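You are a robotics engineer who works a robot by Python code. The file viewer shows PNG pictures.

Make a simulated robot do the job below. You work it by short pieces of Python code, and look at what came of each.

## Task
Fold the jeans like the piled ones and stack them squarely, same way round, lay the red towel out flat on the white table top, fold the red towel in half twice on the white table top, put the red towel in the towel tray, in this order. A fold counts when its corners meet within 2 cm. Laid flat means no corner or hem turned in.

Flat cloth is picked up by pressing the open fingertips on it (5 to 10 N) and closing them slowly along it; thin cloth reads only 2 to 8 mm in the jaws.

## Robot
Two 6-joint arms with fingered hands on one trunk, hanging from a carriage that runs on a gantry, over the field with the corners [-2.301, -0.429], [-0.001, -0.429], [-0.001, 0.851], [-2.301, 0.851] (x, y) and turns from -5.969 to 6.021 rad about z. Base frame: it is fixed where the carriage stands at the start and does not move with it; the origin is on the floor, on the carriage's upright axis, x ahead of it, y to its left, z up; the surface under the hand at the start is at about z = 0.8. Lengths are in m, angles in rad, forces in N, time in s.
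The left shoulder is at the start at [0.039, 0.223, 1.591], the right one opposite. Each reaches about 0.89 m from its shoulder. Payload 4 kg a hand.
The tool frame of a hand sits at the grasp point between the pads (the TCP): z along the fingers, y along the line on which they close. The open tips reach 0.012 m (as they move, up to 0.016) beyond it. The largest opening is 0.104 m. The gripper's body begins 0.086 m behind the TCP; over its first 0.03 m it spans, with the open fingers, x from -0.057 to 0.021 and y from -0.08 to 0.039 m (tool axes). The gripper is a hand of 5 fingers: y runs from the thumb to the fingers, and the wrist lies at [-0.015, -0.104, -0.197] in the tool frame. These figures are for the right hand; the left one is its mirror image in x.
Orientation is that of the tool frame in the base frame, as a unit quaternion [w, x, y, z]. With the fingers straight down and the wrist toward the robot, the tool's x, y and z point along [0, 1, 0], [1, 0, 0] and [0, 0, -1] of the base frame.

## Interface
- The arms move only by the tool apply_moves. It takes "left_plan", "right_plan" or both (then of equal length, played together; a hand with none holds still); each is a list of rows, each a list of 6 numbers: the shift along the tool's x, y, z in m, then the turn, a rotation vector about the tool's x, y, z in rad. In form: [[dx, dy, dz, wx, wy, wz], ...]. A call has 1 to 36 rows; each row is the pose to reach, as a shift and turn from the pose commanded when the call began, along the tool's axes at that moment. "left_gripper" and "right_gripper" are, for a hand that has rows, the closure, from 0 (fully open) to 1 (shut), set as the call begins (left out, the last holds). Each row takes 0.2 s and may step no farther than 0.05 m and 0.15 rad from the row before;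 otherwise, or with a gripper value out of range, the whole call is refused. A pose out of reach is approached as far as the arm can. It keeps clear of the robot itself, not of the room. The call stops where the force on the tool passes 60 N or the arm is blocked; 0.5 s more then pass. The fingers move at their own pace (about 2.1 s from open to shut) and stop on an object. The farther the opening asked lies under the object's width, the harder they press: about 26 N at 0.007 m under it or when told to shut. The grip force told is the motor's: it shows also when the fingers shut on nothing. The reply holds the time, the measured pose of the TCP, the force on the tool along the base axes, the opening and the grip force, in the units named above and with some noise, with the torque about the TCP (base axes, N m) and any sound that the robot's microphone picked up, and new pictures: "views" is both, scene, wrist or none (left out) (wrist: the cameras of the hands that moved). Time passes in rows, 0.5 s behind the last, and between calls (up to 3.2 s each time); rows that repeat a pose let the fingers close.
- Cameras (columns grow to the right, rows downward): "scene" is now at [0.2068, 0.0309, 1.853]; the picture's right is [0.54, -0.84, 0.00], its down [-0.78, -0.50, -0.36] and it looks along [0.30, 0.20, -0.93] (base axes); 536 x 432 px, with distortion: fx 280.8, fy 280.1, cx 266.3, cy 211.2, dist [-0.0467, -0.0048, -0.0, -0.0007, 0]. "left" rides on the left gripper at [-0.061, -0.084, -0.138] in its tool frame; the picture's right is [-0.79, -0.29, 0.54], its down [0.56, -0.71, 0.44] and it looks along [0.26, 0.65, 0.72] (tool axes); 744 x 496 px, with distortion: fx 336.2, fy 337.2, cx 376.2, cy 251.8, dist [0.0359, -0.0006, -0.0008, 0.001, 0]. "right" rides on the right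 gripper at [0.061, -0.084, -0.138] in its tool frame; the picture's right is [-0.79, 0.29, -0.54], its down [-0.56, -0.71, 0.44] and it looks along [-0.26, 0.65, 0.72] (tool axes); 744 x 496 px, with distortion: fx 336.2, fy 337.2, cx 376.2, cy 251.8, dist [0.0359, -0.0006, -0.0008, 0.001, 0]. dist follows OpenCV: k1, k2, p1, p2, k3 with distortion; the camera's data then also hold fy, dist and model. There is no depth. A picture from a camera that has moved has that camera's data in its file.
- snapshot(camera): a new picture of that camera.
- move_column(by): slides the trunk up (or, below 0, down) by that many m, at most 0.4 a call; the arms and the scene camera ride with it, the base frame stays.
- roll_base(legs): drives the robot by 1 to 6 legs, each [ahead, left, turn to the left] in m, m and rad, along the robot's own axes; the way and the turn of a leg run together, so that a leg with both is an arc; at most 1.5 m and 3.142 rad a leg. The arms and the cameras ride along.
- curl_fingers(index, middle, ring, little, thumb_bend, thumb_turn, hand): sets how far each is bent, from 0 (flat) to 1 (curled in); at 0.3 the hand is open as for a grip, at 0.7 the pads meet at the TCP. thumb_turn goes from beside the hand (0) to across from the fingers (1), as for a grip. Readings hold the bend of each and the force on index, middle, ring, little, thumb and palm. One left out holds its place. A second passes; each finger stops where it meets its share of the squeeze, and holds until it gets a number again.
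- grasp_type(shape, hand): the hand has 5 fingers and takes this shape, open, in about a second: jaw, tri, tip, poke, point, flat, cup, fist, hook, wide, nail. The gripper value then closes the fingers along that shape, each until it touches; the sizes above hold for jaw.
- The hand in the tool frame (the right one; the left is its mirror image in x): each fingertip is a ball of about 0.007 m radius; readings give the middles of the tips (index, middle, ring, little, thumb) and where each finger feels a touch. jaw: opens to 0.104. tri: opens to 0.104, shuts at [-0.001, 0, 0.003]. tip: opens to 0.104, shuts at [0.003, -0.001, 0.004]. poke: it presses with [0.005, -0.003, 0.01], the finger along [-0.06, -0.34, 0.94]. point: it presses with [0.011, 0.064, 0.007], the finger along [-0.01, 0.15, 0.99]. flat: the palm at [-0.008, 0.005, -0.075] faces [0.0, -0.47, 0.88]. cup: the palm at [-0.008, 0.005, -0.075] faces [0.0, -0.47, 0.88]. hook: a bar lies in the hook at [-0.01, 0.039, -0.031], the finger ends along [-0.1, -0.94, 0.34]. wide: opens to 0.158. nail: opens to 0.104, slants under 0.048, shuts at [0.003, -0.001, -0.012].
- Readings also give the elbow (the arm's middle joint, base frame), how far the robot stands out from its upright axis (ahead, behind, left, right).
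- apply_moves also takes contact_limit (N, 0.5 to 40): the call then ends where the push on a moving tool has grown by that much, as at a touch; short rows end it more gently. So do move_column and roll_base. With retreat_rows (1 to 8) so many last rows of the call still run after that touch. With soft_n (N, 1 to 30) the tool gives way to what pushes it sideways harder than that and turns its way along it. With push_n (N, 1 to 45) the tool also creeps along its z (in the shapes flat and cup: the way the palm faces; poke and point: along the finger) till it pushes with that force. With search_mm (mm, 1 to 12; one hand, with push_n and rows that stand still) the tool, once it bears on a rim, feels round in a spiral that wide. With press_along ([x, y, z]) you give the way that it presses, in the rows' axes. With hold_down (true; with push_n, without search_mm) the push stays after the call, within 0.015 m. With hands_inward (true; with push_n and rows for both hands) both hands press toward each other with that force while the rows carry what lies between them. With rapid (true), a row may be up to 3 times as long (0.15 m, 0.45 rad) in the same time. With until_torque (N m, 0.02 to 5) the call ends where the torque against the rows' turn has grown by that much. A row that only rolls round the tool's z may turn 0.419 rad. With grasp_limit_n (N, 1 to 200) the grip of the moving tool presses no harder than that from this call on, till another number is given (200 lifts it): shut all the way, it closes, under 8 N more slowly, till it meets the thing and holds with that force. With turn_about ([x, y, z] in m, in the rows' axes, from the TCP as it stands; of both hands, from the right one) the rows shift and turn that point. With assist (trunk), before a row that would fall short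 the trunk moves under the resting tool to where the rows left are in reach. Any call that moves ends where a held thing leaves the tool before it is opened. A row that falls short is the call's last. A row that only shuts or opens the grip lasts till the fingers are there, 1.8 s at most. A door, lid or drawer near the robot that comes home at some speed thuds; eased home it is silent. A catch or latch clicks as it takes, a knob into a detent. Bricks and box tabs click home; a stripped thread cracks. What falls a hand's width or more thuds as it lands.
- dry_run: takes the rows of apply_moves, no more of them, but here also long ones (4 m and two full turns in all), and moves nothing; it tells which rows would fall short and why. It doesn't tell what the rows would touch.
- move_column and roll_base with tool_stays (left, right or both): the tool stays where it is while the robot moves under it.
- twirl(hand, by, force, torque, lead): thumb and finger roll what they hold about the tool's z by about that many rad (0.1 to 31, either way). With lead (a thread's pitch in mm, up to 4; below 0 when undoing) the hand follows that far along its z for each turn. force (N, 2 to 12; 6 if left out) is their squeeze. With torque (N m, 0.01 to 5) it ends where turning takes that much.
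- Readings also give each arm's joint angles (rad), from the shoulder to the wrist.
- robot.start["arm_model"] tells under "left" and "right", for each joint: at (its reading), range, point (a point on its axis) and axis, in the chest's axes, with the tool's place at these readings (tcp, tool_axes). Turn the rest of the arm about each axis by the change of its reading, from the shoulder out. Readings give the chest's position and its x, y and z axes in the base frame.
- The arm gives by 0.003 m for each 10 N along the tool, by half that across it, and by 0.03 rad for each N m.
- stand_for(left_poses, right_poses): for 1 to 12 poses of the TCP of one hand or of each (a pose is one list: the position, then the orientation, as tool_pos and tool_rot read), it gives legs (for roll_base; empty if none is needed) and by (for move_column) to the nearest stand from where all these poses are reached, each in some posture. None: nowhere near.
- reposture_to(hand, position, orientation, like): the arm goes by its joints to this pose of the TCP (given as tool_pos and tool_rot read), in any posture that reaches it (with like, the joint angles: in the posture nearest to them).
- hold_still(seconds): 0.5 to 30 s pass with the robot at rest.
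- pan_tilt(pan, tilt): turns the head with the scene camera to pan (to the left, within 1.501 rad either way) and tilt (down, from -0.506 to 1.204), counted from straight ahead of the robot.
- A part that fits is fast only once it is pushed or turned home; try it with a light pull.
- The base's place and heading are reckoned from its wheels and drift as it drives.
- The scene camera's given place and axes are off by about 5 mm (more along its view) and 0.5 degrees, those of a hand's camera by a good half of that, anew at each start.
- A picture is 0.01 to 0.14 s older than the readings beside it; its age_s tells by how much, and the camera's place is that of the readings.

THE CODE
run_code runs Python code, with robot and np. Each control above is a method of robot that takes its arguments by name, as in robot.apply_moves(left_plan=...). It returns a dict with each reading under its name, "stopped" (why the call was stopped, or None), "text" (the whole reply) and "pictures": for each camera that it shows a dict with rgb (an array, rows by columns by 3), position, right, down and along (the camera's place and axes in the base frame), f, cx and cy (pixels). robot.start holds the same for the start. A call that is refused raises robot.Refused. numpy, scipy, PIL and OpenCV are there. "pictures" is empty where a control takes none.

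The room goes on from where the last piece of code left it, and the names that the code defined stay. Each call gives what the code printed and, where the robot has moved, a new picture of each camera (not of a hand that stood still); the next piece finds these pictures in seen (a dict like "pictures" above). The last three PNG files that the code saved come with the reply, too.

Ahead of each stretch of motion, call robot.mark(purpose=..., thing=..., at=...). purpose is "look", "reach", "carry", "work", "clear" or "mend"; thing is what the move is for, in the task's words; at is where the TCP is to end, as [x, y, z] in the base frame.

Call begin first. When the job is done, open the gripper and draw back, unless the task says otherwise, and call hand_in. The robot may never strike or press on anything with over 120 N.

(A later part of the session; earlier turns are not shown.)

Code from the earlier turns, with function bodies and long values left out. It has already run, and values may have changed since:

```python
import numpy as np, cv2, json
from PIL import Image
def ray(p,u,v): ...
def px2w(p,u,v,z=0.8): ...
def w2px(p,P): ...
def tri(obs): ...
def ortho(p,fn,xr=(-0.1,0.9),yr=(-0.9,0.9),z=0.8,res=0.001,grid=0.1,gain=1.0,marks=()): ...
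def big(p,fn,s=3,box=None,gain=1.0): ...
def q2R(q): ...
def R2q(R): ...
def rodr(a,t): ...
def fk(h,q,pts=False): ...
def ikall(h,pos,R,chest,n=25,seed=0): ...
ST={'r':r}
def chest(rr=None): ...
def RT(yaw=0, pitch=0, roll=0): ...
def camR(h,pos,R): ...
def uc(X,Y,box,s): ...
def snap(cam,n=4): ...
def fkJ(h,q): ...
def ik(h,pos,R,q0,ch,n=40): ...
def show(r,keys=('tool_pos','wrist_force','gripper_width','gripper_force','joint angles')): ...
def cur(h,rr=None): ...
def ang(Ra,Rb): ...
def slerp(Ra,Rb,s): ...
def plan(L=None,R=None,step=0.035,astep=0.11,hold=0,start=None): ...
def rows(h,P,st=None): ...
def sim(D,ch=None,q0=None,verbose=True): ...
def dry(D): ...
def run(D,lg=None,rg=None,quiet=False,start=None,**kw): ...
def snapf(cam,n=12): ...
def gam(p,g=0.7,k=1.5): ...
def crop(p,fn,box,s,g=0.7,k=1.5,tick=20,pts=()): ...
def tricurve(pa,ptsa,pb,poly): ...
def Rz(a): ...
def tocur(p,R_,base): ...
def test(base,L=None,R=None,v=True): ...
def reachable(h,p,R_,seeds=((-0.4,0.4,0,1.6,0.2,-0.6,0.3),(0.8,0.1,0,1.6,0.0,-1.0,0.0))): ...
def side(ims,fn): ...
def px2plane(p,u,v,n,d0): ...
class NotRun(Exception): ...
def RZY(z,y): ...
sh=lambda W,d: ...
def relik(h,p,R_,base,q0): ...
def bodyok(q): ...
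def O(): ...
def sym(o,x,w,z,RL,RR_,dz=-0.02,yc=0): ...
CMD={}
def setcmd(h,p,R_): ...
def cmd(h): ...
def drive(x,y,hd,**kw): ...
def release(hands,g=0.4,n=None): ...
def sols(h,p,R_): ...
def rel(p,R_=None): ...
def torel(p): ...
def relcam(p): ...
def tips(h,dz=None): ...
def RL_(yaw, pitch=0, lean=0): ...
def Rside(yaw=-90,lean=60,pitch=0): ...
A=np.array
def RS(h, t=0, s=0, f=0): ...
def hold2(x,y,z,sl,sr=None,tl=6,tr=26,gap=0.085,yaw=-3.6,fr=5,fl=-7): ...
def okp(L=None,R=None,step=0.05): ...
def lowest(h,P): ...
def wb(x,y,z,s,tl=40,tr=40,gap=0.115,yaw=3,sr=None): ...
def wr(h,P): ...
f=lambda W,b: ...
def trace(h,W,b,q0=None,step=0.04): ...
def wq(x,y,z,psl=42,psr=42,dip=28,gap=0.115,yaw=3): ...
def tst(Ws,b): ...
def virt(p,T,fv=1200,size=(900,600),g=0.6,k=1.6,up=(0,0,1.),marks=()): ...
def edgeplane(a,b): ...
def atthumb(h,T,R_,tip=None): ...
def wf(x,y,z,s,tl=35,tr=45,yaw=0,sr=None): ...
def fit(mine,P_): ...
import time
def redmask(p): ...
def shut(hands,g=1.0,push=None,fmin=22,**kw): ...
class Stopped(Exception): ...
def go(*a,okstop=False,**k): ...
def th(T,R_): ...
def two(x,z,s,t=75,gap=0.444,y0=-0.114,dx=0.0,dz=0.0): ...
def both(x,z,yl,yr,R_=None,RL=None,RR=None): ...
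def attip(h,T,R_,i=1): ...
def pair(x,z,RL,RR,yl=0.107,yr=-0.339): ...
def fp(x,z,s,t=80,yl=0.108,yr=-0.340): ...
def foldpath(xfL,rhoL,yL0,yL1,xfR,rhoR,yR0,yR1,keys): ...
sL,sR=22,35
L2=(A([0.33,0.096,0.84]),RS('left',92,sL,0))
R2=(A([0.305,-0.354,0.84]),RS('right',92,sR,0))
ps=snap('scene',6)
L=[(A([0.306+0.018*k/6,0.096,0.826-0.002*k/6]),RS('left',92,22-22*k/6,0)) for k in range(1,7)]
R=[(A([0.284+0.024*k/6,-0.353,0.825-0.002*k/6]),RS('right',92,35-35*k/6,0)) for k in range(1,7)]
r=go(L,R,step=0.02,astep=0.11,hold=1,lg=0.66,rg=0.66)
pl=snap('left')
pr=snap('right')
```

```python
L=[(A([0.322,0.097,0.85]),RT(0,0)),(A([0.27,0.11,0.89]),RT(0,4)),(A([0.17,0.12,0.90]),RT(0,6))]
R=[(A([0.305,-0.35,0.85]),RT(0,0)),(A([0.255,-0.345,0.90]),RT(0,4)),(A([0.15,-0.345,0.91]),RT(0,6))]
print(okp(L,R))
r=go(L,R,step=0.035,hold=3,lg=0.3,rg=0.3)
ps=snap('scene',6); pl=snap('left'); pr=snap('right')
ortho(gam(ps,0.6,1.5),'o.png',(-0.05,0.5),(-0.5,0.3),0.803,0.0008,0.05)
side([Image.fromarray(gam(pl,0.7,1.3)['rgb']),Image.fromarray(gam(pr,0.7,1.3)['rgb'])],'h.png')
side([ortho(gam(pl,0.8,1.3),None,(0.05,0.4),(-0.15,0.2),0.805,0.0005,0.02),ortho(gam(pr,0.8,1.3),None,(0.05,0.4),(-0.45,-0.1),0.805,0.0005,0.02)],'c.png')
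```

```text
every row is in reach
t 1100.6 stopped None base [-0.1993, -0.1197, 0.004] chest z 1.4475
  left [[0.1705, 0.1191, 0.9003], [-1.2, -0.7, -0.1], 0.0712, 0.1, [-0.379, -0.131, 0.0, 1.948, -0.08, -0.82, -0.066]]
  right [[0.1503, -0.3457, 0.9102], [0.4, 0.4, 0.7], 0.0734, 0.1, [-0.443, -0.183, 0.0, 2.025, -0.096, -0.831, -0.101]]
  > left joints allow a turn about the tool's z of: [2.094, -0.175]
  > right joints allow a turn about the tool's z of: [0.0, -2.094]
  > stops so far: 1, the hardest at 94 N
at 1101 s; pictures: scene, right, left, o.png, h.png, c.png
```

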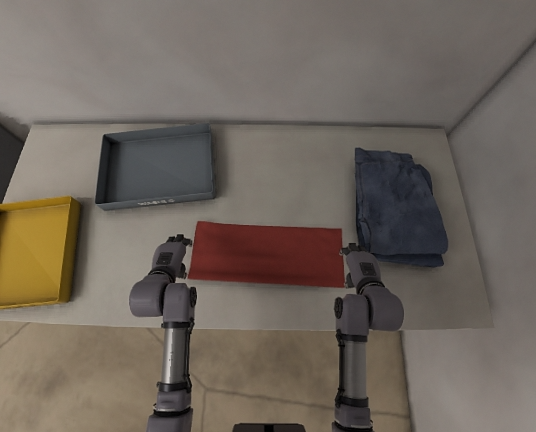

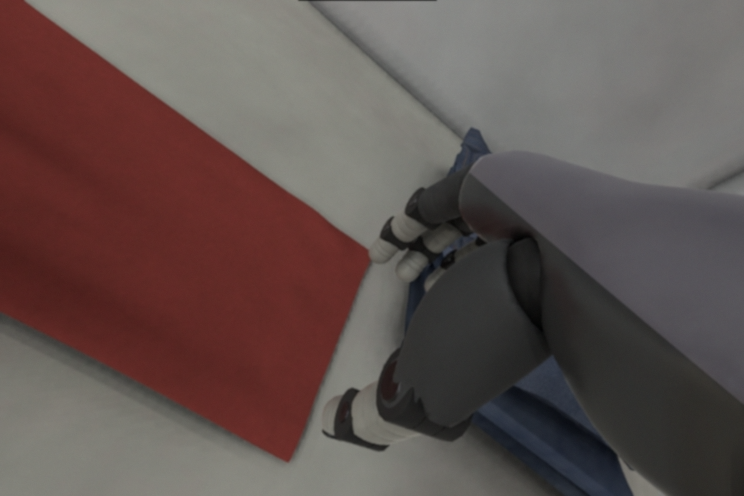

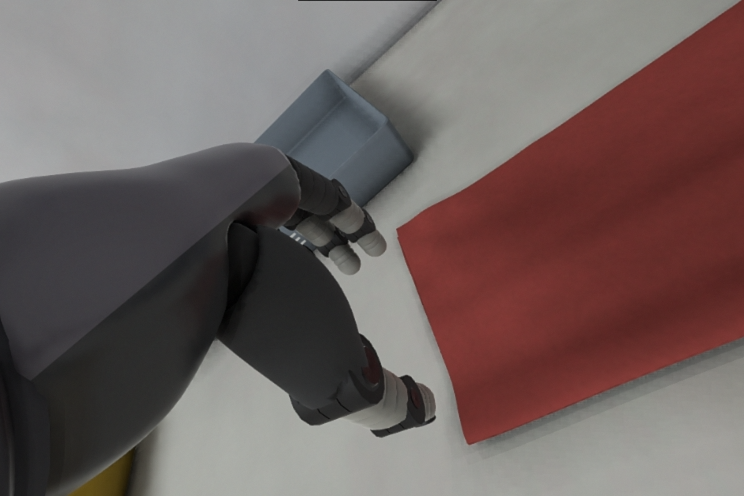

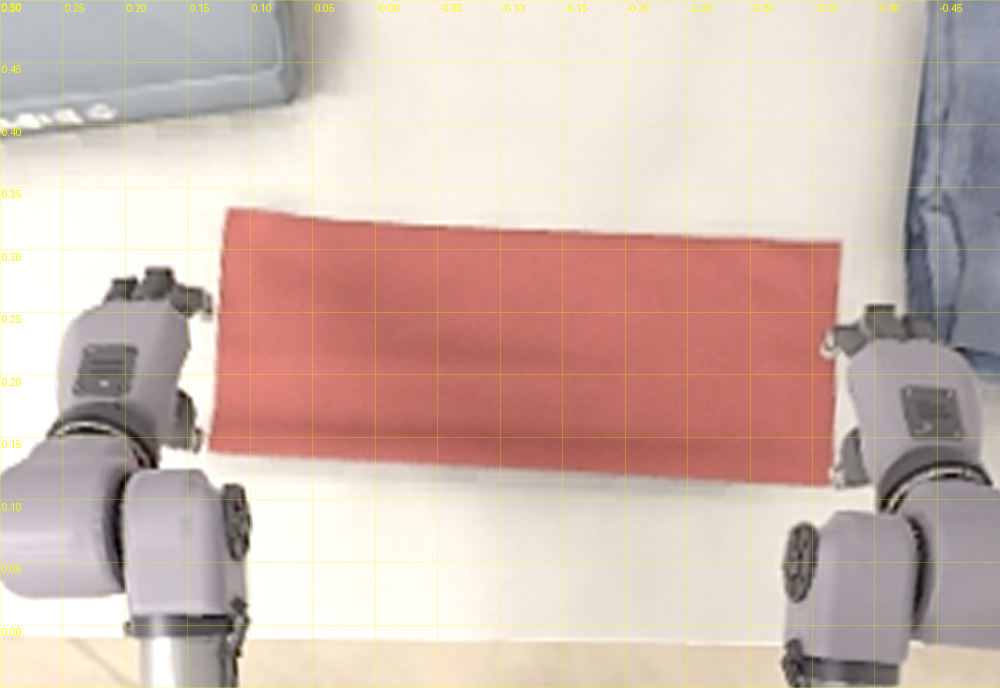

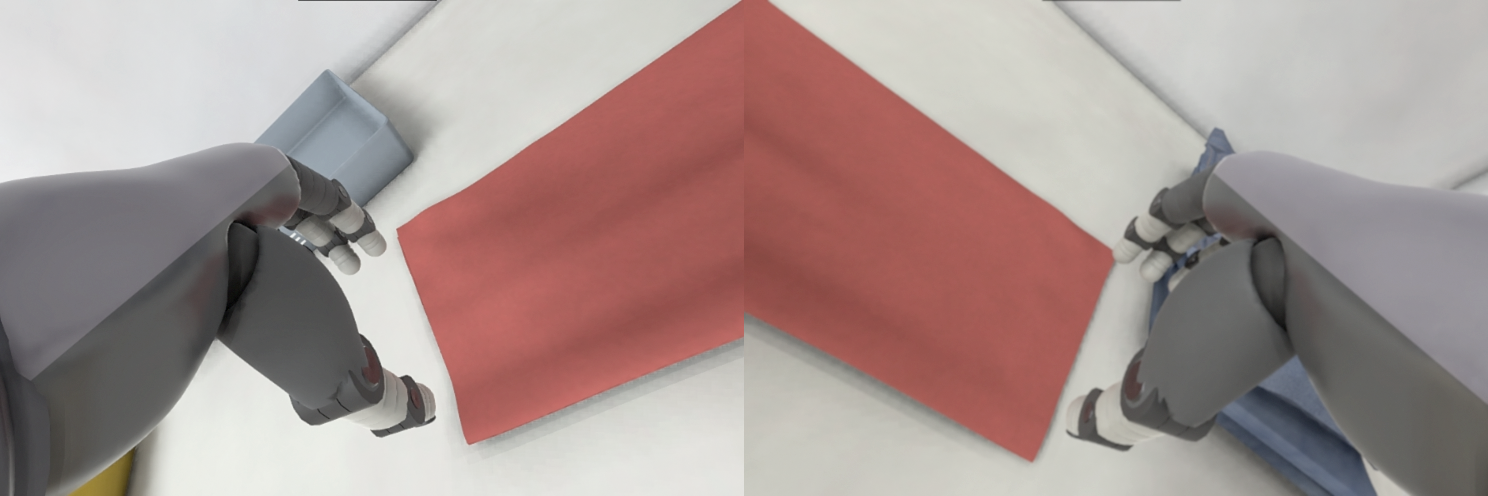

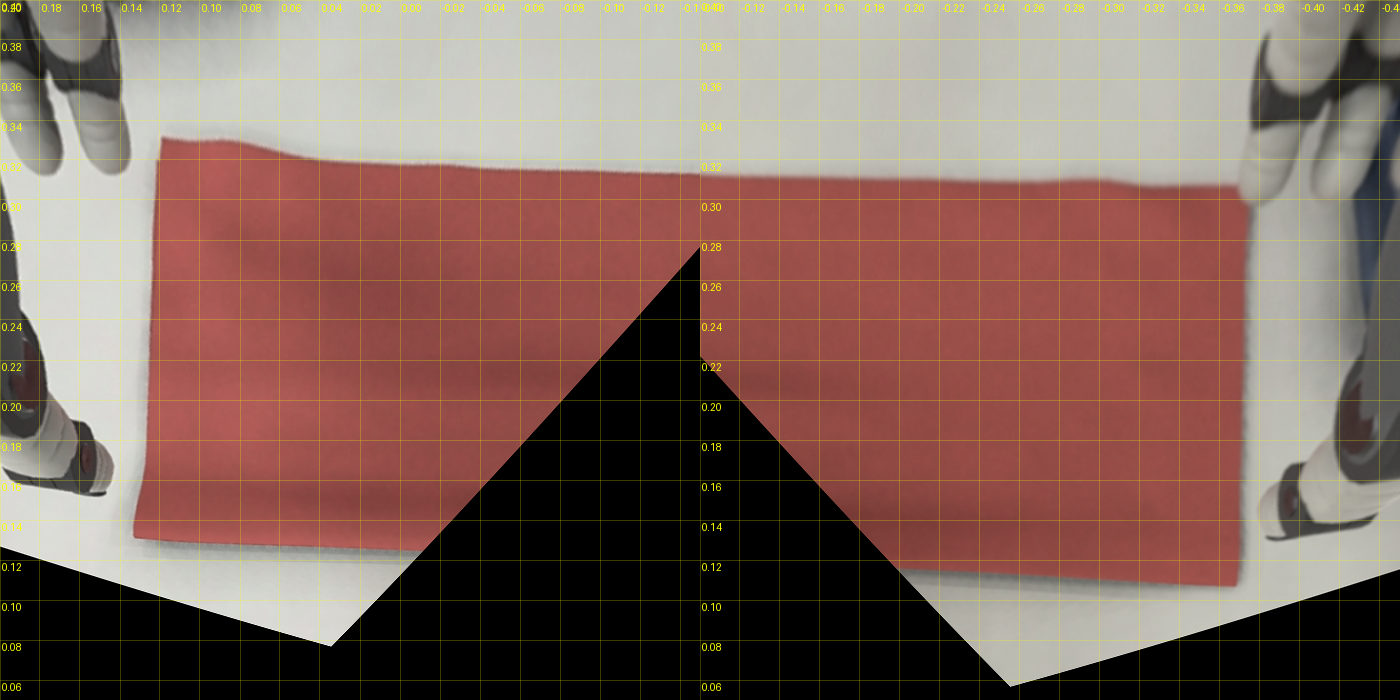

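```python
def Rz2(a): a=np.radians(a); return np.array([[np.cos(a),-np.sin(a)],[np.sin(a),np.cos(a)]])
c0=A([0.2135,-0.122]); psi0=-2.3
LOC={'left':(A([0.012,0.195]),-8),'right':(A([-0.020,-0.182]),25)}
def hands(c,psi,z=0.8125,spread=0.0,pit=0.7):
    out=[]
    for h in ('left','right'):
        l,yw=LOC[h]; l=l+A([0,np.sign(l[1])*spread]); p=c+Rz2(psi)@l
        out.append((A([p[0],p[1],z]),RT(psi+yw,pit)))
    return out
def corners(c,psi): return A([c+Rz2(psi)@A([a,b]) for a,b in ((0.0985,0.247),(-0.0985,0.247),(-0.0985,-0.247),(0.0985,-0.247))])
def foot(h,P):
    sg=1 if h=='right' else -1
    return A([(P[0]+P[1]@A([sg*a,b,0]))[:2] for a,b in ((0.024,0.074),(-0.061,0.074),(-0.061,0.03),(-0.012,-0.075),(0.012,-0.075))])
TRAY=A([[0.416,0.067],[0.39,0.30],[0.62,0.32],[0.66,0.09]]); JEANS=A([[0.19,-0.425],[0.6,-0.425],[0.6,-0.7],[0.19,-0.7]])
def pdist(P,Q):
    def seg(p,a,b): t=np.clip((p-a)@(b-a)/((b-a)@(b-a)),0,1); return np.linalg.norm(p-a-t*(b-a))
    return min([seg(p,Q[i],Q[(i+1)%len(Q)]) for p in P for i in range(len(Q))]+[seg(q,P[i],P[(i+1)%len(P)]) for q in Q for i in range(len(P))])
KEY=[(psi0,c0),(-12,A([0.204,-0.126])),(-24,A([0.198,-0.134])),(-40,A([0.208,-0.152]))]
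def twist(c1,p1,c2,p2,k):
    Rm=Rz2(p2-p1); o=np.linalg.solve(np.eye(2)-Rm,c2-Rm@c1); return o+Rz2((p2-p1)*k)@(c1-o),p1+(p2-p1)*k,o
cE=A([0.243,-0.165])
ALL=KEY+[(lambda t:(t[1],t[0]))(twist(KEY[-1][1],KEY[-1][0],cE,-90,k)) for k in (0.2,0.4,0.6,0.8,1.0)]
for psi,c in ALL:
    C=corners(c,psi); H=hands(c,psi)
    th=H[1][0]+H[1][1]@A([0,-0.06,0]); 
    print(round(psi),np.round(c,3),'towel-tray %.3f towel-jeans %.3f xmin %.3f | L-tray %.3f R-jeans %.3f Rthumb x %.3f'%(pdist(C,TRAY),pdist(C,JEANS),C[:,0].min(),pdist(foot('left',H[0]),TRAY),pdist(foot('right',H[1]),JEANS),th[0]))
b=ST['r']['robot x, y, heading']
for bb in ((b[0],b[1],b[2]),(-0.2,-0.10,0.0),(-0.22,-0.10,0),(-0.24,-0.11,0)):
    print(bb,[test((*bb,1.448),[hands(c,psi)[0]],[hands(c,psi)[1]],v=False) for psi,c in KEY])
    _,_,o=twist(KEY[-1][1],KEY[-1][0],cE,-90,1); print('  base end',o+Rz2(-50)@(A(bb[:2])-o))
```

```text
-2 [ 0.214 -0.122] towel-tray 0.088 towel-jeans 0.052 xmin 0.105 | L-tray 0.093 R-jeans 0.077 Rthumb x 0.131
-12 [ 0.204 -0.126] towel-tray 0.061 towel-jeans 0.037 xmin 0.056 | L-tray 0.066 R-jeans 0.072 Rthumb x 0.088
-24 [ 0.198 -0.134] towel-tray 0.032 towel-jeans 0.025 xmin 0.008 | L-tray 0.036 R-jeans 0.074 Rthumb x 0.046
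-40 [ 0.208 -0.152] towel-tray 0.054 towel-jeans 0.063 xmin -0.026 | L-tray 0.057 R-jeans 0.090 Rthumb x 0.018
-50 [ 0.216 -0.152] towel-tray 0.047 towel-jeans 0.094 xmin -0.037 | L-tray 0.067 R-jeans 0.120 Rthumb x 0.009
-60 [ 0.223 -0.153] towel-tray 0.030 towel-jeans 0.120 xmin -0.040 | L-tray 0.069 R-jeans 0.151 Rthumb x 0.007
-70 [ 0.23  -0.156] towel-tray 0.047 towel-jeans 0.140 xmin -0.035 | L-tray 0.092 R-jeans 0.183 Rthumb x 0.010
-80 [ 0.237 -0.16 ] towel-tray 0.091 towel-jeans 0.154 xmin -0.023 | L-tray 0.130 R-jeans 0.211 Rthumb x 0.020
-90 [ 0.243 -0.165] towel-tray 0.134 towel-jeans 0.161 xmin -0.004 | L-tray 0.169 R-jeans 0.234 Rthumb x 0.036
(-0.1993, -0.1197, 0.004) [True, False, False, False]
  base end [0.006 0.168]
(-0.2, -0.1, 0.0) [True, True, False, False]
  base end [0.021 0.181]
(-0.22, -0.1, 0) [True, True, False, False]
  base end [0.008 0.196]
(-0.24, -0.11, 0) [True, True, False, False]
  base end [-0.013  0.205]
at 1101 s; pictures: scene
```

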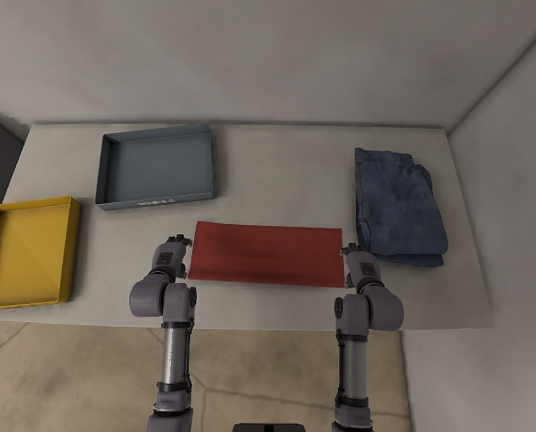

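```python
bb=(-0.22,-0.10,0,1.448)
for psi,c in KEY:
    H=hands(c,psi)
    for h,P in zip(('left','right'),H):
        W=[tocur(P[0],P[1],bb)]
        D=plan(W if h=='left' else None,W if h=='right' else None,step=0.05,astep=0.15)
        print(round(psi),h,np.round(wr(h,P)-A([bb[0],bb[1],0]),3),dry(D).split('\n')[0][:230])
print(robot.start['arm_model']['left'].keys() if isinstance(robot.start['arm_model']['left'],dict) else type(robot.start['arm_model']['left']))
print(json.dumps(robot.start['arm_model']['left'])[:1500])
```

```text
-2 left [0.351 0.206 1.008] every row is in reach
-2 right [ 0.314 -0.258  1.008] every row is in reach
-12 left [0.381 0.213 1.008] every row is in reach
-12 right [ 0.266 -0.238  1.008] every row is in reach
-24 left [0.426 0.208 1.008] every row is in reach
-24 right [ 0.22  -0.209  1.008] right hand would fall short: row 1, 2, 3 (row 1: the arm would meet the robot's body; short by 0.031 m and 0.035 rad; the last pose is in reach with the trunk moved by 0.05 m; with assist the robot looks for a place from which the
-40 left [0.502 0.179 1.008] every row is in reach
-40 right [ 0.189 -0.166  1.008] right hand would fall short: row 1, 2, 3 (row 1: the arm would meet the robot's body; short by 0.039 m and 0.087 rad; the last pose is in reach with the trunk moved by 0.05 m; with assist the robot looks for a place from which the
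dict_keys(['at', 'range', 'point', 'axis', 'slides', 'tcp', 'tool_axes'])
{"at": [-0.7854, 0.56339, 0.0, 2.19877, 0.10926, -0.7491, 0.47874], "range": [[-1.15192, 2.96706], [-0.40143, 2.56563], [0.0, 0.0], [0.03491, 2.51327], [-2.86234, 2.86234], [-2.00713, 2.00713], [-3.00197, 3.00197]], "point": [[0.04, 0.1523, 0.0], [0.04, 0.223, 0.0], [-0.0217, 0.2781, -0.0617], [-0.1444, 0.4067, -0.2271], [-0.0552, 0.3888, -0.2762], [0.1618, 0.3785, -0.3053], [0.1949, 0.3785, -0.3492]], "axis": [[0.0, -1.0, 0.0], [0.7071, 0.0, -0.7072], [0.0, 0.0, 0.0], [-0.3776, -0.8455, -0.3776], [-0.9234, 0.3137, 0.2211], [-0.3679, -0.8876, -0.2772], [-0.6018, 0.0, 0.7986]], "slides": [false, false, false, false, false, false, false], "tcp": [0.2663, 0.3635, -0.5025], "tool_axes": [[0.0, 1.0, -0.0001], [1.0, 0.0, 0.0], [0.0, -0.0001, -1.0]]}
at 1101 s; pictures: scene
```

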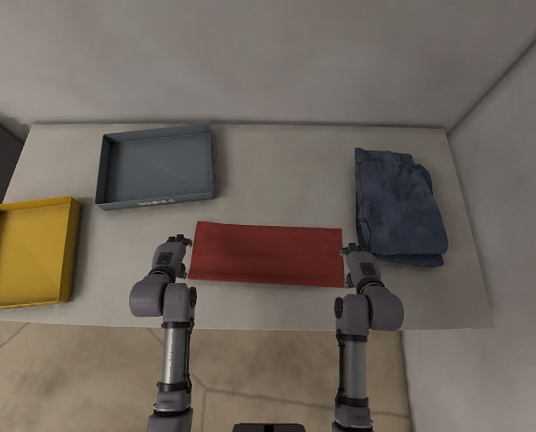

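```python
def dryok(h,P,bb):
    W=[tocur(P[0],P[1],bb)]
    try:
        D=plan(W if h=='left' else None,W if h=='right' else None,step=0.05,astep=0.15); return dry(D).startswith('every row')
    except Exception as e: return False
t0=time.time()
for ywR in (25,40):
  LOC['right']=(A([-0.020,-0.182]),ywR)
  for cz in (1.448,1.48,1.51):
    print('yawR',ywR,'chest',cz)
    for bx in (-0.26,-0.24,-0.22,-0.20):
        row=[]
        for by in (-0.12,-0.10,-0.08):
            bb=(bx,by,0,cz); H=hands(KEY[-1][1],KEY[-1][0])
            row.append(('L' if dryok('left',H[0],bb) else '-')+('R' if dryok('right',H[1],bb) else '-'))
        print('  ',bx,row)
print(time.time()-t0)
```

```text
yawR 25 chest 1.448
   -0.26 ['--', '--', '--']
   -0.24 ['L-', 'L-', 'L-']
   -0.22 ['L-', 'L-', '--']
   -0.2 ['L-', 'L-', '--']
yawR 25 chest 1.48
   -0.26 ['--', '--', '--']
   -0.24 ['--', '--', '--']
   -0.22 ['L-', 'L-', 'L-']
   -0.2 ['L-', 'L-', 'L-']
yawR 25 chest 1.51
   -0.26 ['--', '--', '--']
   -0.24 ['--', '--', '--']
   -0.22 ['--', '--', '--']
   -0.2 ['--', '--', '--']
yawR 40 chest 1.448
   -0.26 ['--', '--', '--']
   -0.24 ['L-', 'L-', 'L-']
   -0.22 ['L-', 'L-', '--']
   -0.2 ['L-', 'L-', '--']
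yawR 40 chest 1.48
   -0.26 ['--', '--', '--']
   -0.24 ['--', '--', '--']
   -0.22 ['L-', 'L-', 'L-']
   -0.2 ['L-', 'L-', 'L-']
yawR 40 chest 1.51
   -0.26 ['--', '--', '-R']
   -0.24 ['--', '--', '-R']
   -0.22 ['--', '--', '--']
   -0.2 ['--', '--', '--']
37.032700061798096
at 1101 s; pictures: scene
```

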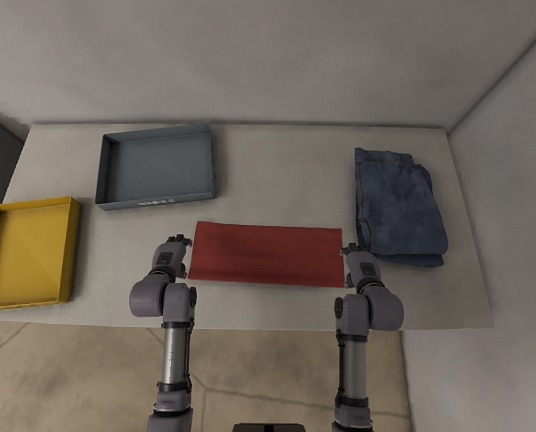

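```python
b=ST['r']['robot x, y, heading']
def wristok(wx,wy,wz,cz,R_=None):
    R_=RT(0,0) if R_ is None else R_
    p=A([wx,-wy,wz])-R_@A([-0.015,-0.104,-0.197])
    return dryok('right',(p+A([b[0],b[1],0]),R_),(b[0],b[1],0,cz))
t0=time.time()
for cz in (1.40,1.448,1.50):
    out=[]
    for wx in (0.10,0.15,0.20,0.25,0.30,0.35,0.40,0.45,0.50,0.53):
        lo,hi=0.08,0.32
        if not wristok(wx,0.26 if wx>0.3 else hi,1.008,cz): out.append((wx,None)); continue
        if wx>0.3: hi=0.26
        for i in range(5):
            m=(lo+hi)/2
            if wristok(wx,m,1.008,cz): hi=m
            else: lo=m
        out.append((wx,round(hi,3)))
    print(cz,out)
print(time.time()-t0)
```

```text
1.4 [(0.1, 0.253), (0.15, 0.245), (0.2, 0.245), (0.25, 0.237), (0.3, 0.223), (0.35, 0.215), (0.4, 0.209), (0.45, 0.198), (0.5, 0.187), (0.53, 0.181)]
1.448 [(0.1, 0.245), (0.15, 0.237), (0.2, 0.23), (0.25, 0.223), (0.3, 0.215), (0.35, 0.204), (0.4, 0.198), (0.45, 0.187), (0.5, 0.181), (0.53, 0.221)]
1.5 [(0.1, 0.23), (0.15, 0.23), (0.2, 0.215), (0.25, 0.208), (0.3, 0.2), (0.35, 0.193), (0.4, 0.187), (0.45, 0.176), (0.5, None), (0.53, None)]
40.62938952445984
at 1101 s; pictures: scene
```

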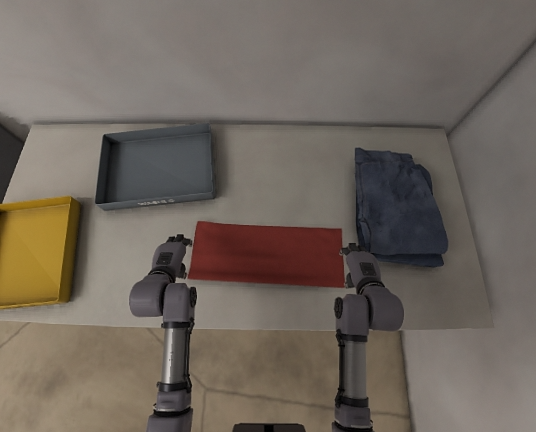

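```python
TIP0=A([[0.011,0.058,0.003],[-0.01,0.059,0.004],[-0.031,0.059,0],[-0.055,0.055,-0.018],[0,-0.06,0.002]])
def presspose(h,xy,yaw,tilt=0,zc=0.8088):
    T=TIP0*([1,1,1] if h=='right' else [-1,1,1]); roll=tilt if h=='right' else -tilt
    best=None
    for pit in np.arange(-2,12,0.1):
        Z=(T@RT(0,pit,roll).T)[:,2]; e=abs(Z[:4].min()-Z[4])
        if best is None or e<best[0]: best=(e,pit,Z[4])
    R_=RT(yaw,best[1],roll); return A([xy[0],xy[1],zc-best[2]]),R_
LOC={'left':(A([0.012,0.192]),-6),'right':(A([-0.022,-0.175]),45)}
def hands(c,psi,tiltR=0,tiltL=0,spread=0.0,dz=0):
    out=[]
    for h,tl_ in (('left',tiltL),('right',tiltR)):
        l,yw=LOC[h]; l=l+A([0,np.sign(l[1])*spread]); P=presspose(h,c+Rz2(psi)@l,psi+yw,tl_); out.append((P[0]+[0,0,dz],P[1]))
    return out
b=ST['r']['robot x, y, heading']; b0=(b[0],b[1],b[2],1.4475)
cA,pA_=A([0.203,-0.127]),-14
cB1,pB1=A([0.198,-0.137]),-26
cB2,pB2=A([0.228,-0.160]),-62
for nm,c,psi in (('start',c0,psi0),('A',cA,pA_)):
    H=hands(c,psi); print(nm,dryok('left',H[0],b0),dryok('right',H[1],b0),np.round(wr('left',H[0])-[b[0],b[1],0],3),np.round(wr('right',H[1])-[b[0],b[1],0],3))
def basefor(c,psi,cref,pref,bref):
    xy=c+Rz2(psi-pref)@(A(bref[:2])-cref); return (xy[0],xy[1],bref[2]+np.radians(psi-pref))
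bB1=basefor(cB1,pB1,cA,pA_,b); bB2=basefor(cB2,pB2,cA,pA_,b); print('bases',np.round(bB1,3),np.round(bB2,3))
ALL=[(psi0,c0),(pA_,cA)]+[(lambda t:(t[1],t[0]))(twist(cA,pA_,cB1,pB1,k)) for k in (0.5,1)]+[(lambda t:(t[1],t[0]))(twist(cB1,pB1,cB2,pB2,k)) for k in (0.2,0.4,0.6,0.8,1.0)]
for psi,c in ALL:
    C=corners(c,psi); H=hands(c,psi); th=H[1][0]+H[1][1]@A([0,-0.06,0])
    print(round(psi),np.round(c,3),'towel-tray %.3f towel-jeans %.3f xmin %.3f | L-tray %.3f R-jeans %.3f Rthumb x %.3f'%(pdist(C,TRAY),pdist(C,JEANS),C[:,0].min(),pdist(foot('left',H[0]),TRAY),pdist(foot('right',H[1]),JEANS),th[0]))
bb=(*bB2,1.4475)
for cE in (A([0.232,-0.18]),A([0.232,-0.195]),A([0.232,-0.21]),A([0.245,-0.195])):
  for tR in (15,25):
    H=hands(cE,-90,tR); f=lambda h,P: np.round(Rz2(-np.degrees(bb[2]))@(wr(h,P)[:2]-A(bb[:2])),3)
    print(cE,tR,dryok('left',H[0],bb),dryok('right',H[1],bb),f('left',H[0]),f('right',H[1]))
```

```text
start True True [0.328 0.22  1.007] [ 0.315 -0.26   1.007]
A True True [0.364 0.227 1.007] [ 0.254 -0.24   1.007]
bases [-0.194 -0.046 -0.205] [-0.036  0.144 -0.834]
-2 [ 0.214 -0.122] towel-tray 0.088 towel-jeans 0.052 xmin 0.105 | L-tray 0.094 R-jeans 0.082 Rthumb x 0.140
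-14 [ 0.203 -0.127] towel-tray 0.055 towel-jeans 0.035 xmin 0.048 | L-tray 0.062 R-jeans 0.095 Rthumb x 0.088
-20 [ 0.201 -0.132] towel-tray 0.038 towel-jeans 0.027 xmin 0.024 | L-tray 0.045 R-jeans 0.095 Rthumb x 0.066
-26 [ 0.198 -0.137] towel-tray 0.033 towel-jeans 0.026 xmin 0.001 | L-tray 0.037 R-jeans 0.101 Rthumb x 0.045
-33 [ 0.205 -0.14 ] towel-tray 0.042 towel-jeans 0.045 xmin -0.013 | L-tray 0.041 R-jeans 0.107 Rthumb x 0.032
-40 [ 0.212 -0.144] towel-tray 0.046 towel-jeans 0.067 xmin -0.023 | L-tray 0.051 R-jeans 0.111 Rthumb x 0.022
-48 [ 0.218 -0.149] towel-tray 0.045 towel-jeans 0.087 xmin -0.031 | L-tray 0.064 R-jeans 0.119 Rthumb x 0.014
-55 [ 0.223 -0.154] towel-tray 0.038 towel-jeans 0.104 xmin -0.035 | L-tray 0.072 R-jeans 0.130 Rthumb x 0.008
-62 [ 0.228 -0.16 ] towel-tray 0.029 towel-jeans 0.118 xmin -0.036 | L-tray 0.079 R-jeans 0.143 Rthumb x 0.006
[ 0.232 -0.18 ] 15 True False [0.497 0.205] [ 0.176 -0.205]
[ 0.232 -0.18 ] 25 True True [0.497 0.205] [ 0.171 -0.237]
[ 0.232 -0.195] 15 True False [0.509 0.194] [ 0.187 -0.215]
[ 0.232 -0.195] 25 True True [0.509 0.194] [ 0.182 -0.247]
[ 0.232 -0.21 ] 15 True False [0.52  0.184] [ 0.198 -0.225]
[ 0.232 -0.21 ] 25 True True [0.52  0.184] [ 0.193 -0.257]
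[ 0.245 -0.195] 15 True False [0.517 0.204] [ 0.196 -0.205]
[ 0.245 -0.195] 25 True True [0.517 0.204] [ 0.191 -0.237]
at 1101 s; pictures: scene
```

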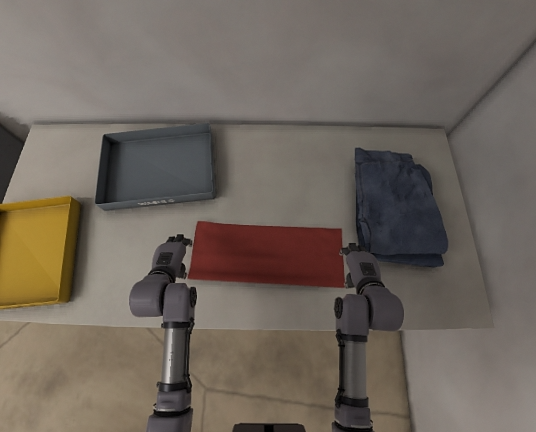

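```python
H1=hands(c0,psi0,dz=0.04); H2=hands(c0,psi0,dz=0.004)
robot.mark(purpose='reach',thing='red towel (both ends of the folded strip)',at=[float(v) for v in H2[0][0]])
r=go([H1[0],H2[0]],[H1[1],H2[1]],step=0.025,astep=0.14,lg=0.0,rg=0.0)
H=hands(c0,psi0)
r=go([H[0]],[H[1]],step=0.01,hold=3,push_n=6)
print(r['left_finger forces'],r['right_finger forces'])
print(np.round(tips('left'),3)); print(np.round(tips('right'),3))
ps=snap('scene',4); pl=snap('left'); pr=snap('right')
side([Image.fromarray(gam(pl,0.7,1.3)['rgb']),Image.fromarray(gam(pr,0.7,1.3)['rgb'])],'h.png')
ortho(gam(ps,0.6,1.5),'o.png',(-0.05,0.5),(-0.5,0.3),0.803,0.0008,0.05)
pl_a,pr_a=pl,pr
```

```text
t 1102.5 stopped None base [-0.1994, -0.1197, 0.004] chest z 1.4476
  left [[0.2346, 0.0683, 0.8165], [0.7, 0.0, 0.7], 0.0982, 0.1, [-0.106, -0.169, 0.0, 1.482, -0.052, -0.726, -0.192]]
  right [[0.1841, -0.2965, 0.8148], [-0.1, -0.5, 0.5], 0.0963, 0.1, [-0.162, -0.04, 0.0, 1.628, 0.478, -1.012, -0.916]]
  > left joints allow a turn about the tool's z of: [2.793, 0.0]
  > right joints allow a turn about the tool's z of: [0.524, -2.269]
  > stops so far: 1, the hardest at 94 N
t 1103.9 stopped None base [-0.1993, -0.1197, 0.004] chest z 1.4475
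  left [[0.2337, 0.0696, 0.8106], [-0.1, -0.1, 5.3], 0.0982, 0.0, [-0.105, -0.168, 0.0, 1.464, -0.052, -0.703, -0.19]]
  right [[0.1853, -0.2961, 0.8114], [-0.6, 0.0, 5.0], 0.0962, 0.0, [-0.157, -0.04, 0.0, 1.611, 0.48, -0.997, -0.929]]
  > left joints allow a turn about the tool's z of: [2.443, 0.0]
  > right joints allow a turn about the tool's z of: [0.524, -2.269]
  > stops so far: 1, the hardest at 94 N
[0.1, 0.0, 0.1, 0.0, 0.0, 0.0] [0.0, 0.0, 0.0, 0.0, 0.1, 0.1]
[[0.289 0.05  0.809]
 [0.293 0.071 0.808]
 [0.296 0.091 0.811]
 [0.296 0.116 0.83 ]
 [0.175 0.078 0.809]]
[[ 0.22  -0.249  0.809]
 [ 0.236 -0.263  0.809]
 [ 0.25  -0.28   0.812]
 [ 0.263 -0.3    0.83 ]
 [ 0.141 -0.337  0.809]]
at 1104 s; pictures: scene, right, left, h.png, o.png
```

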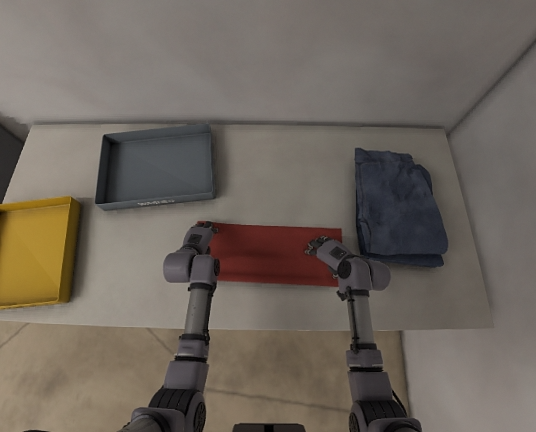

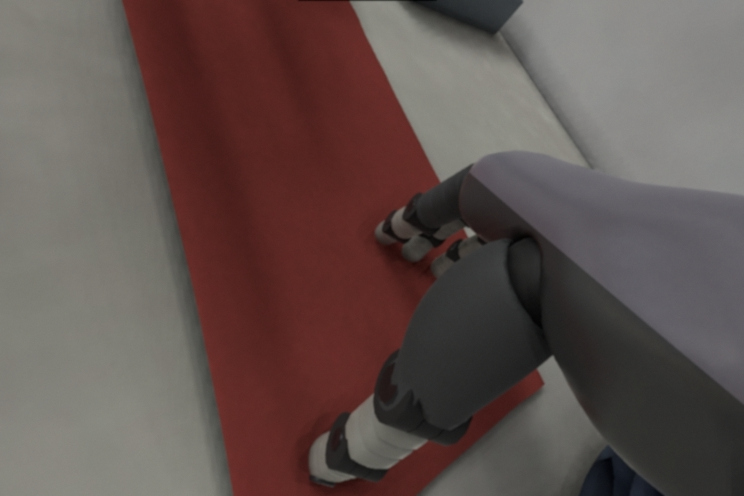

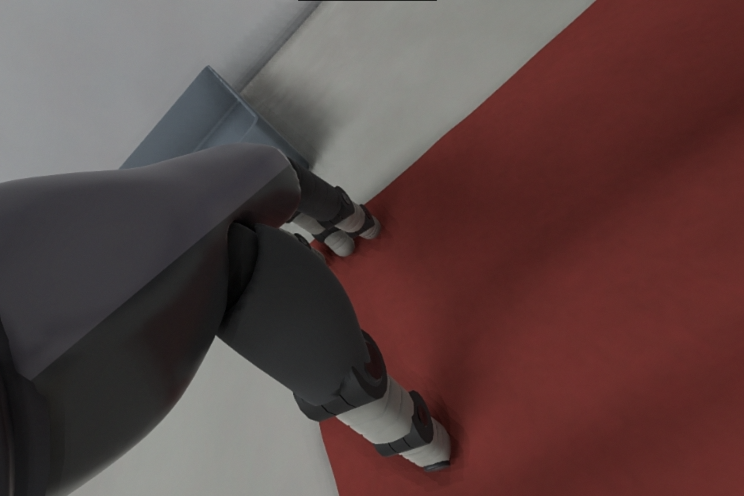

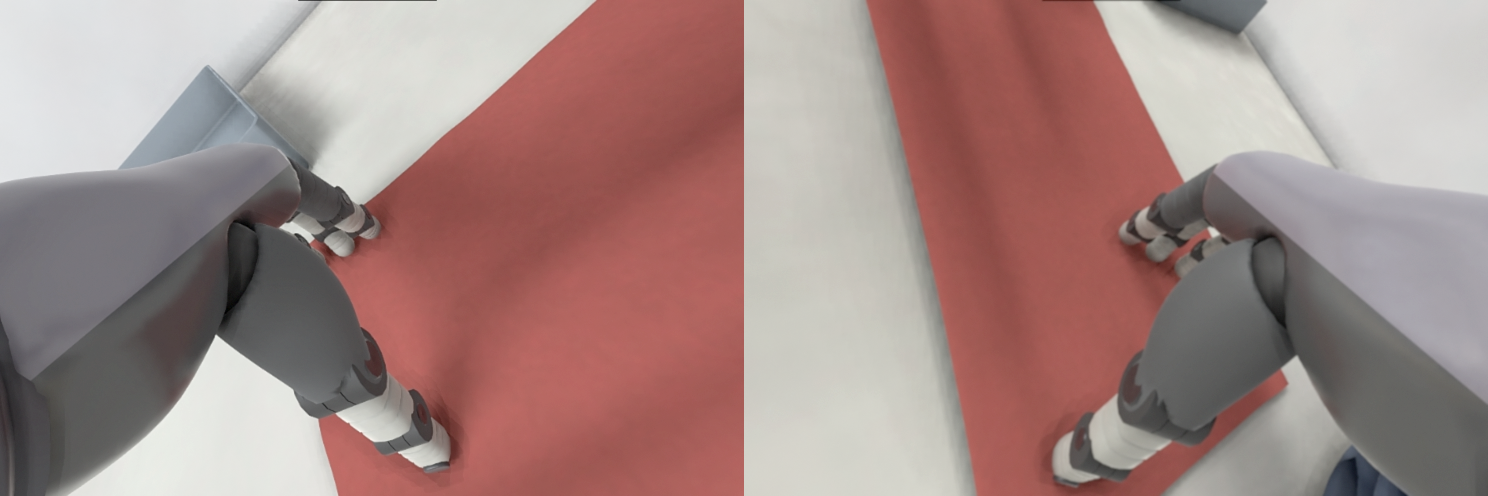

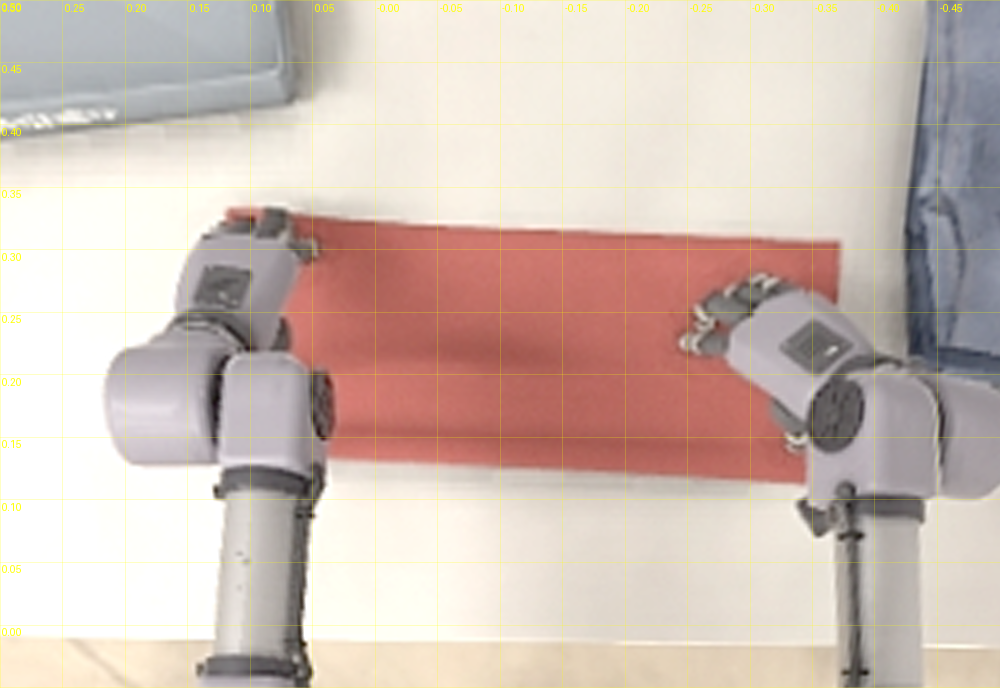

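```python
robot.mark(purpose='work',thing='red towel (turn the strip a quarter turn)',at=[0.425,-0.205,0.811])
zL=cmd('left')[0][2]; zR=cmd('right')[0][2]
def atz(P,z): p=P[0].copy(); p[2]=z; return (p,P[1])
L=[];R=[]
for k in (0.25,0.5,0.75,1.0):
    H=hands(c0+(cA-c0)*k,psi0+(pA_-psi0)*k,spread=0.001*k); L.append(atz(H[0],zL)); R.append(atz(H[1],zR))
r=go(L,R,step=0.008,astep=0.05,hold=1,push_n=6)
ps=snap('scene',4); pl=snap('left'); pr=snap('right')
side([Image.fromarray(gam(pl,0.7,1.3)['rgb']),Image.fromarray(gam(pr,0.7,1.3)['rgb'])],'h.png')
ortho(gam(ps,0.6,1.5),'o.png',(-0.05,0.5),(-0.5,0.3),0.803,0.0008,0.05,marks=corners(cA,pA_))
```

```text
t 1106.4 stopped None base [-0.1993, -0.1197, 0.004] chest z 1.4482
  left [[0.2624, 0.0567, 0.8114], [-0.5, -0.6, 5.2], 0.0927, 0.0, [-0.002, -0.133, 0.0, 1.398, 0.155, -0.782, -0.473]]
  right [[0.1403, -0.293, 0.8105], [1.9, -0.1, 6.6], 0.0929, 0.0, [-0.323, -0.112, 0.0, 1.726, 0.332, -0.864, -0.757]]
  > left joints allow a turn about the tool's z of: [1.745, -0.175]
  > right joints allow a turn about the tool's z of: [0.175, -2.269]
  > stops so far: 1, the hardest at 94 N
at 1107 s; pictures: scene, right, left, h.png, o.png
```

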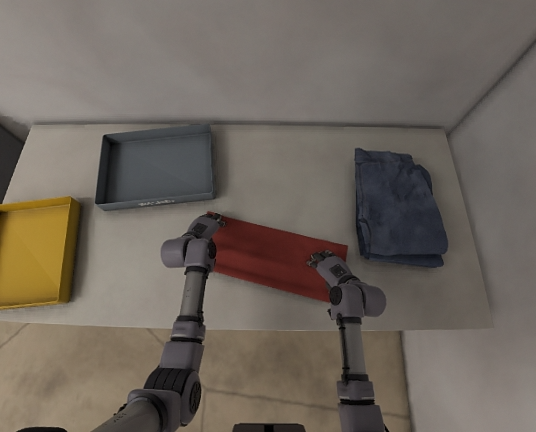

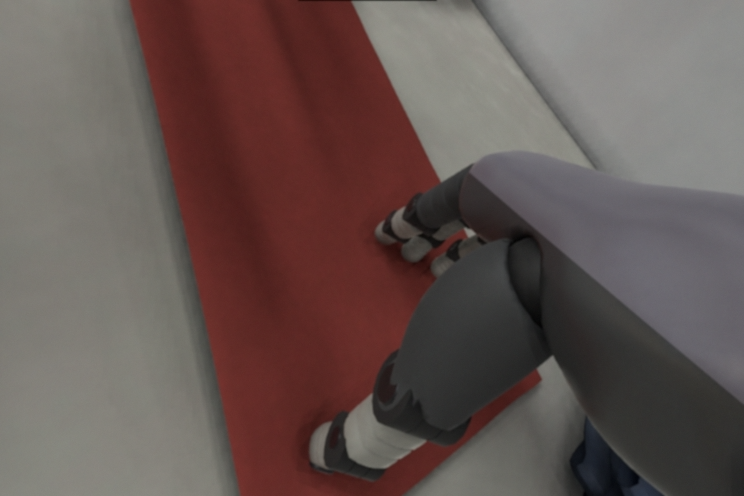

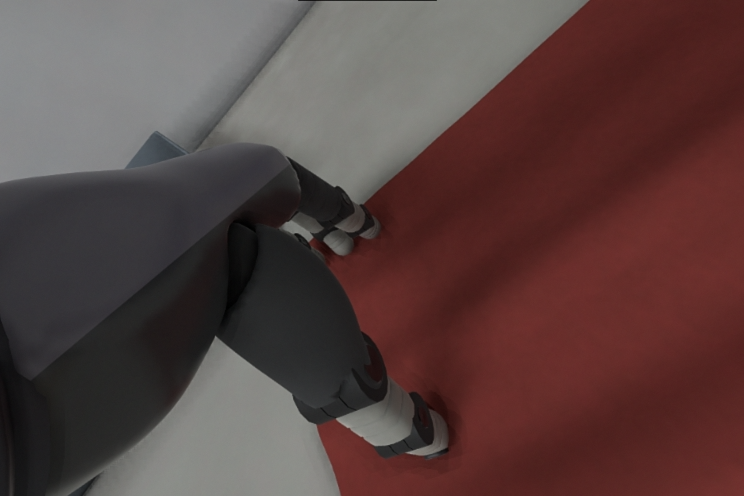

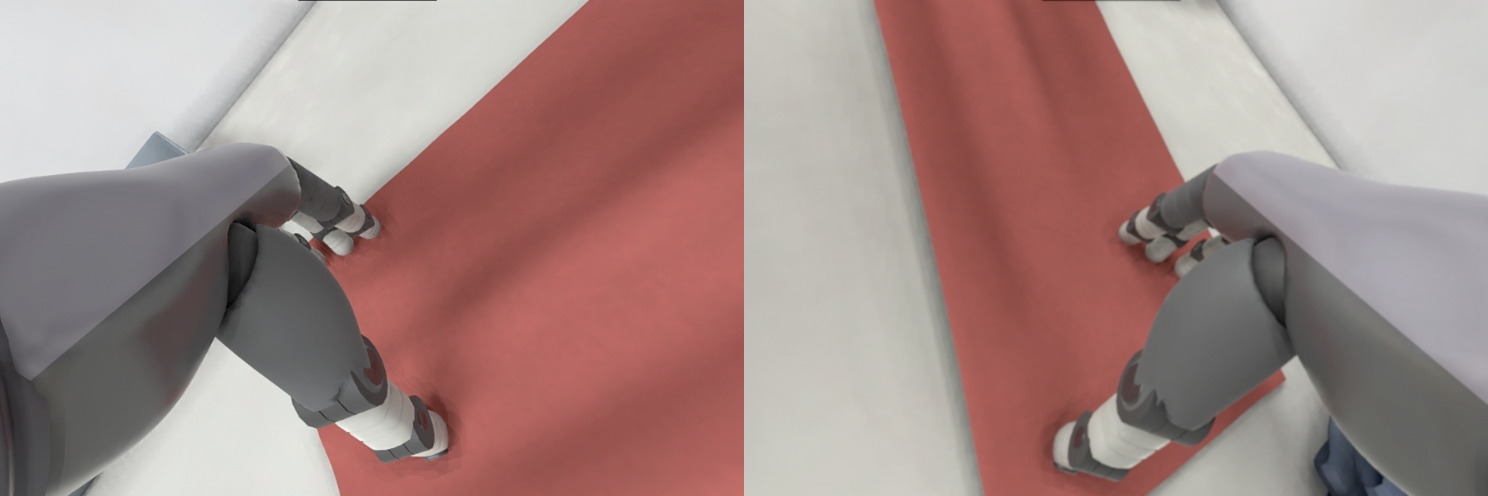

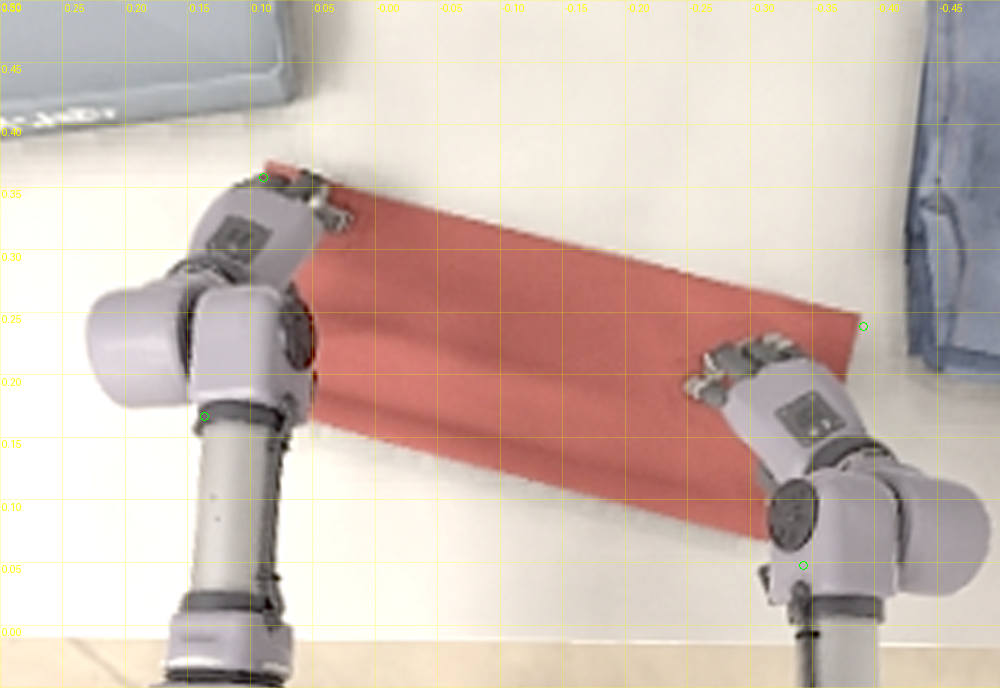

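```python
b=ST['r']['robot x, y, heading']; bA=tuple(b)
bB1=basefor(cB1,pB1,cA,pA_,bA); print(bB1)
r=drive(*bB1); CMD.clear(); show(r); print(r['text'][-400:])
ps=snap('scene',4); pl=snap('left'); pr=snap('right')
side([Image.fromarray(gam(pl,0.7,1.3)['rgb']),Image.fromarray(gam(pr,0.7,1.3)['rgb'])],'h.png')
ortho(gam(ps,0.6,1.5),'o.png',(-0.05,0.5),(-0.5,0.3),0.803,0.0008,0.05,marks=corners(cB1,pB1))
```

```text
(np.float64(-0.19399102443224037), np.float64(-0.04621664929865865), np.float64(-0.20543951023931956))
t 1111.7 stopped None base [-0.1984, -0.0435, -0.212] chest z 1.4485
  left [[0.2955, 0.03, 0.8133], [-0.9, 1.1, 5.1], 0.0931, 0.0, [0.0, -0.133, 0.0, 1.398, 0.154, -0.782, -0.471]]
  right [[0.101, -0.2854, 0.8125], [1.0, 0.3, 6.5], 0.0942, 0.1, [-0.321, -0.112, 0.0, 1.728, 0.333, -0.869, -0.752]]
  > stops so far: 1, the hardest at 94 N
728, 0.333, -0.869, -0.752]
right_elbow: [-0.2747, -0.217, 1.1144]
trunk travel left (down, up): [-0.621, 0.179]
robot x, y, heading: [-0.1984, -0.0435, -0.212]
stands out: [0.544, 0.096, 0.285, 0.295]
chest position: [-0.1948, -0.0443, 1.4485]
chest axes: [[0.9779, -0.2089, 0.0007], [0.2089, 0.9779, 0.0002], [-0.0007, 0.0, 1.0]]
head pan, tilt: [-0.002, 1.201]
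stops so far: 1, the hardest at 94 N
at 1112 s; pictures: scene, right, left, h.png, o.png
```

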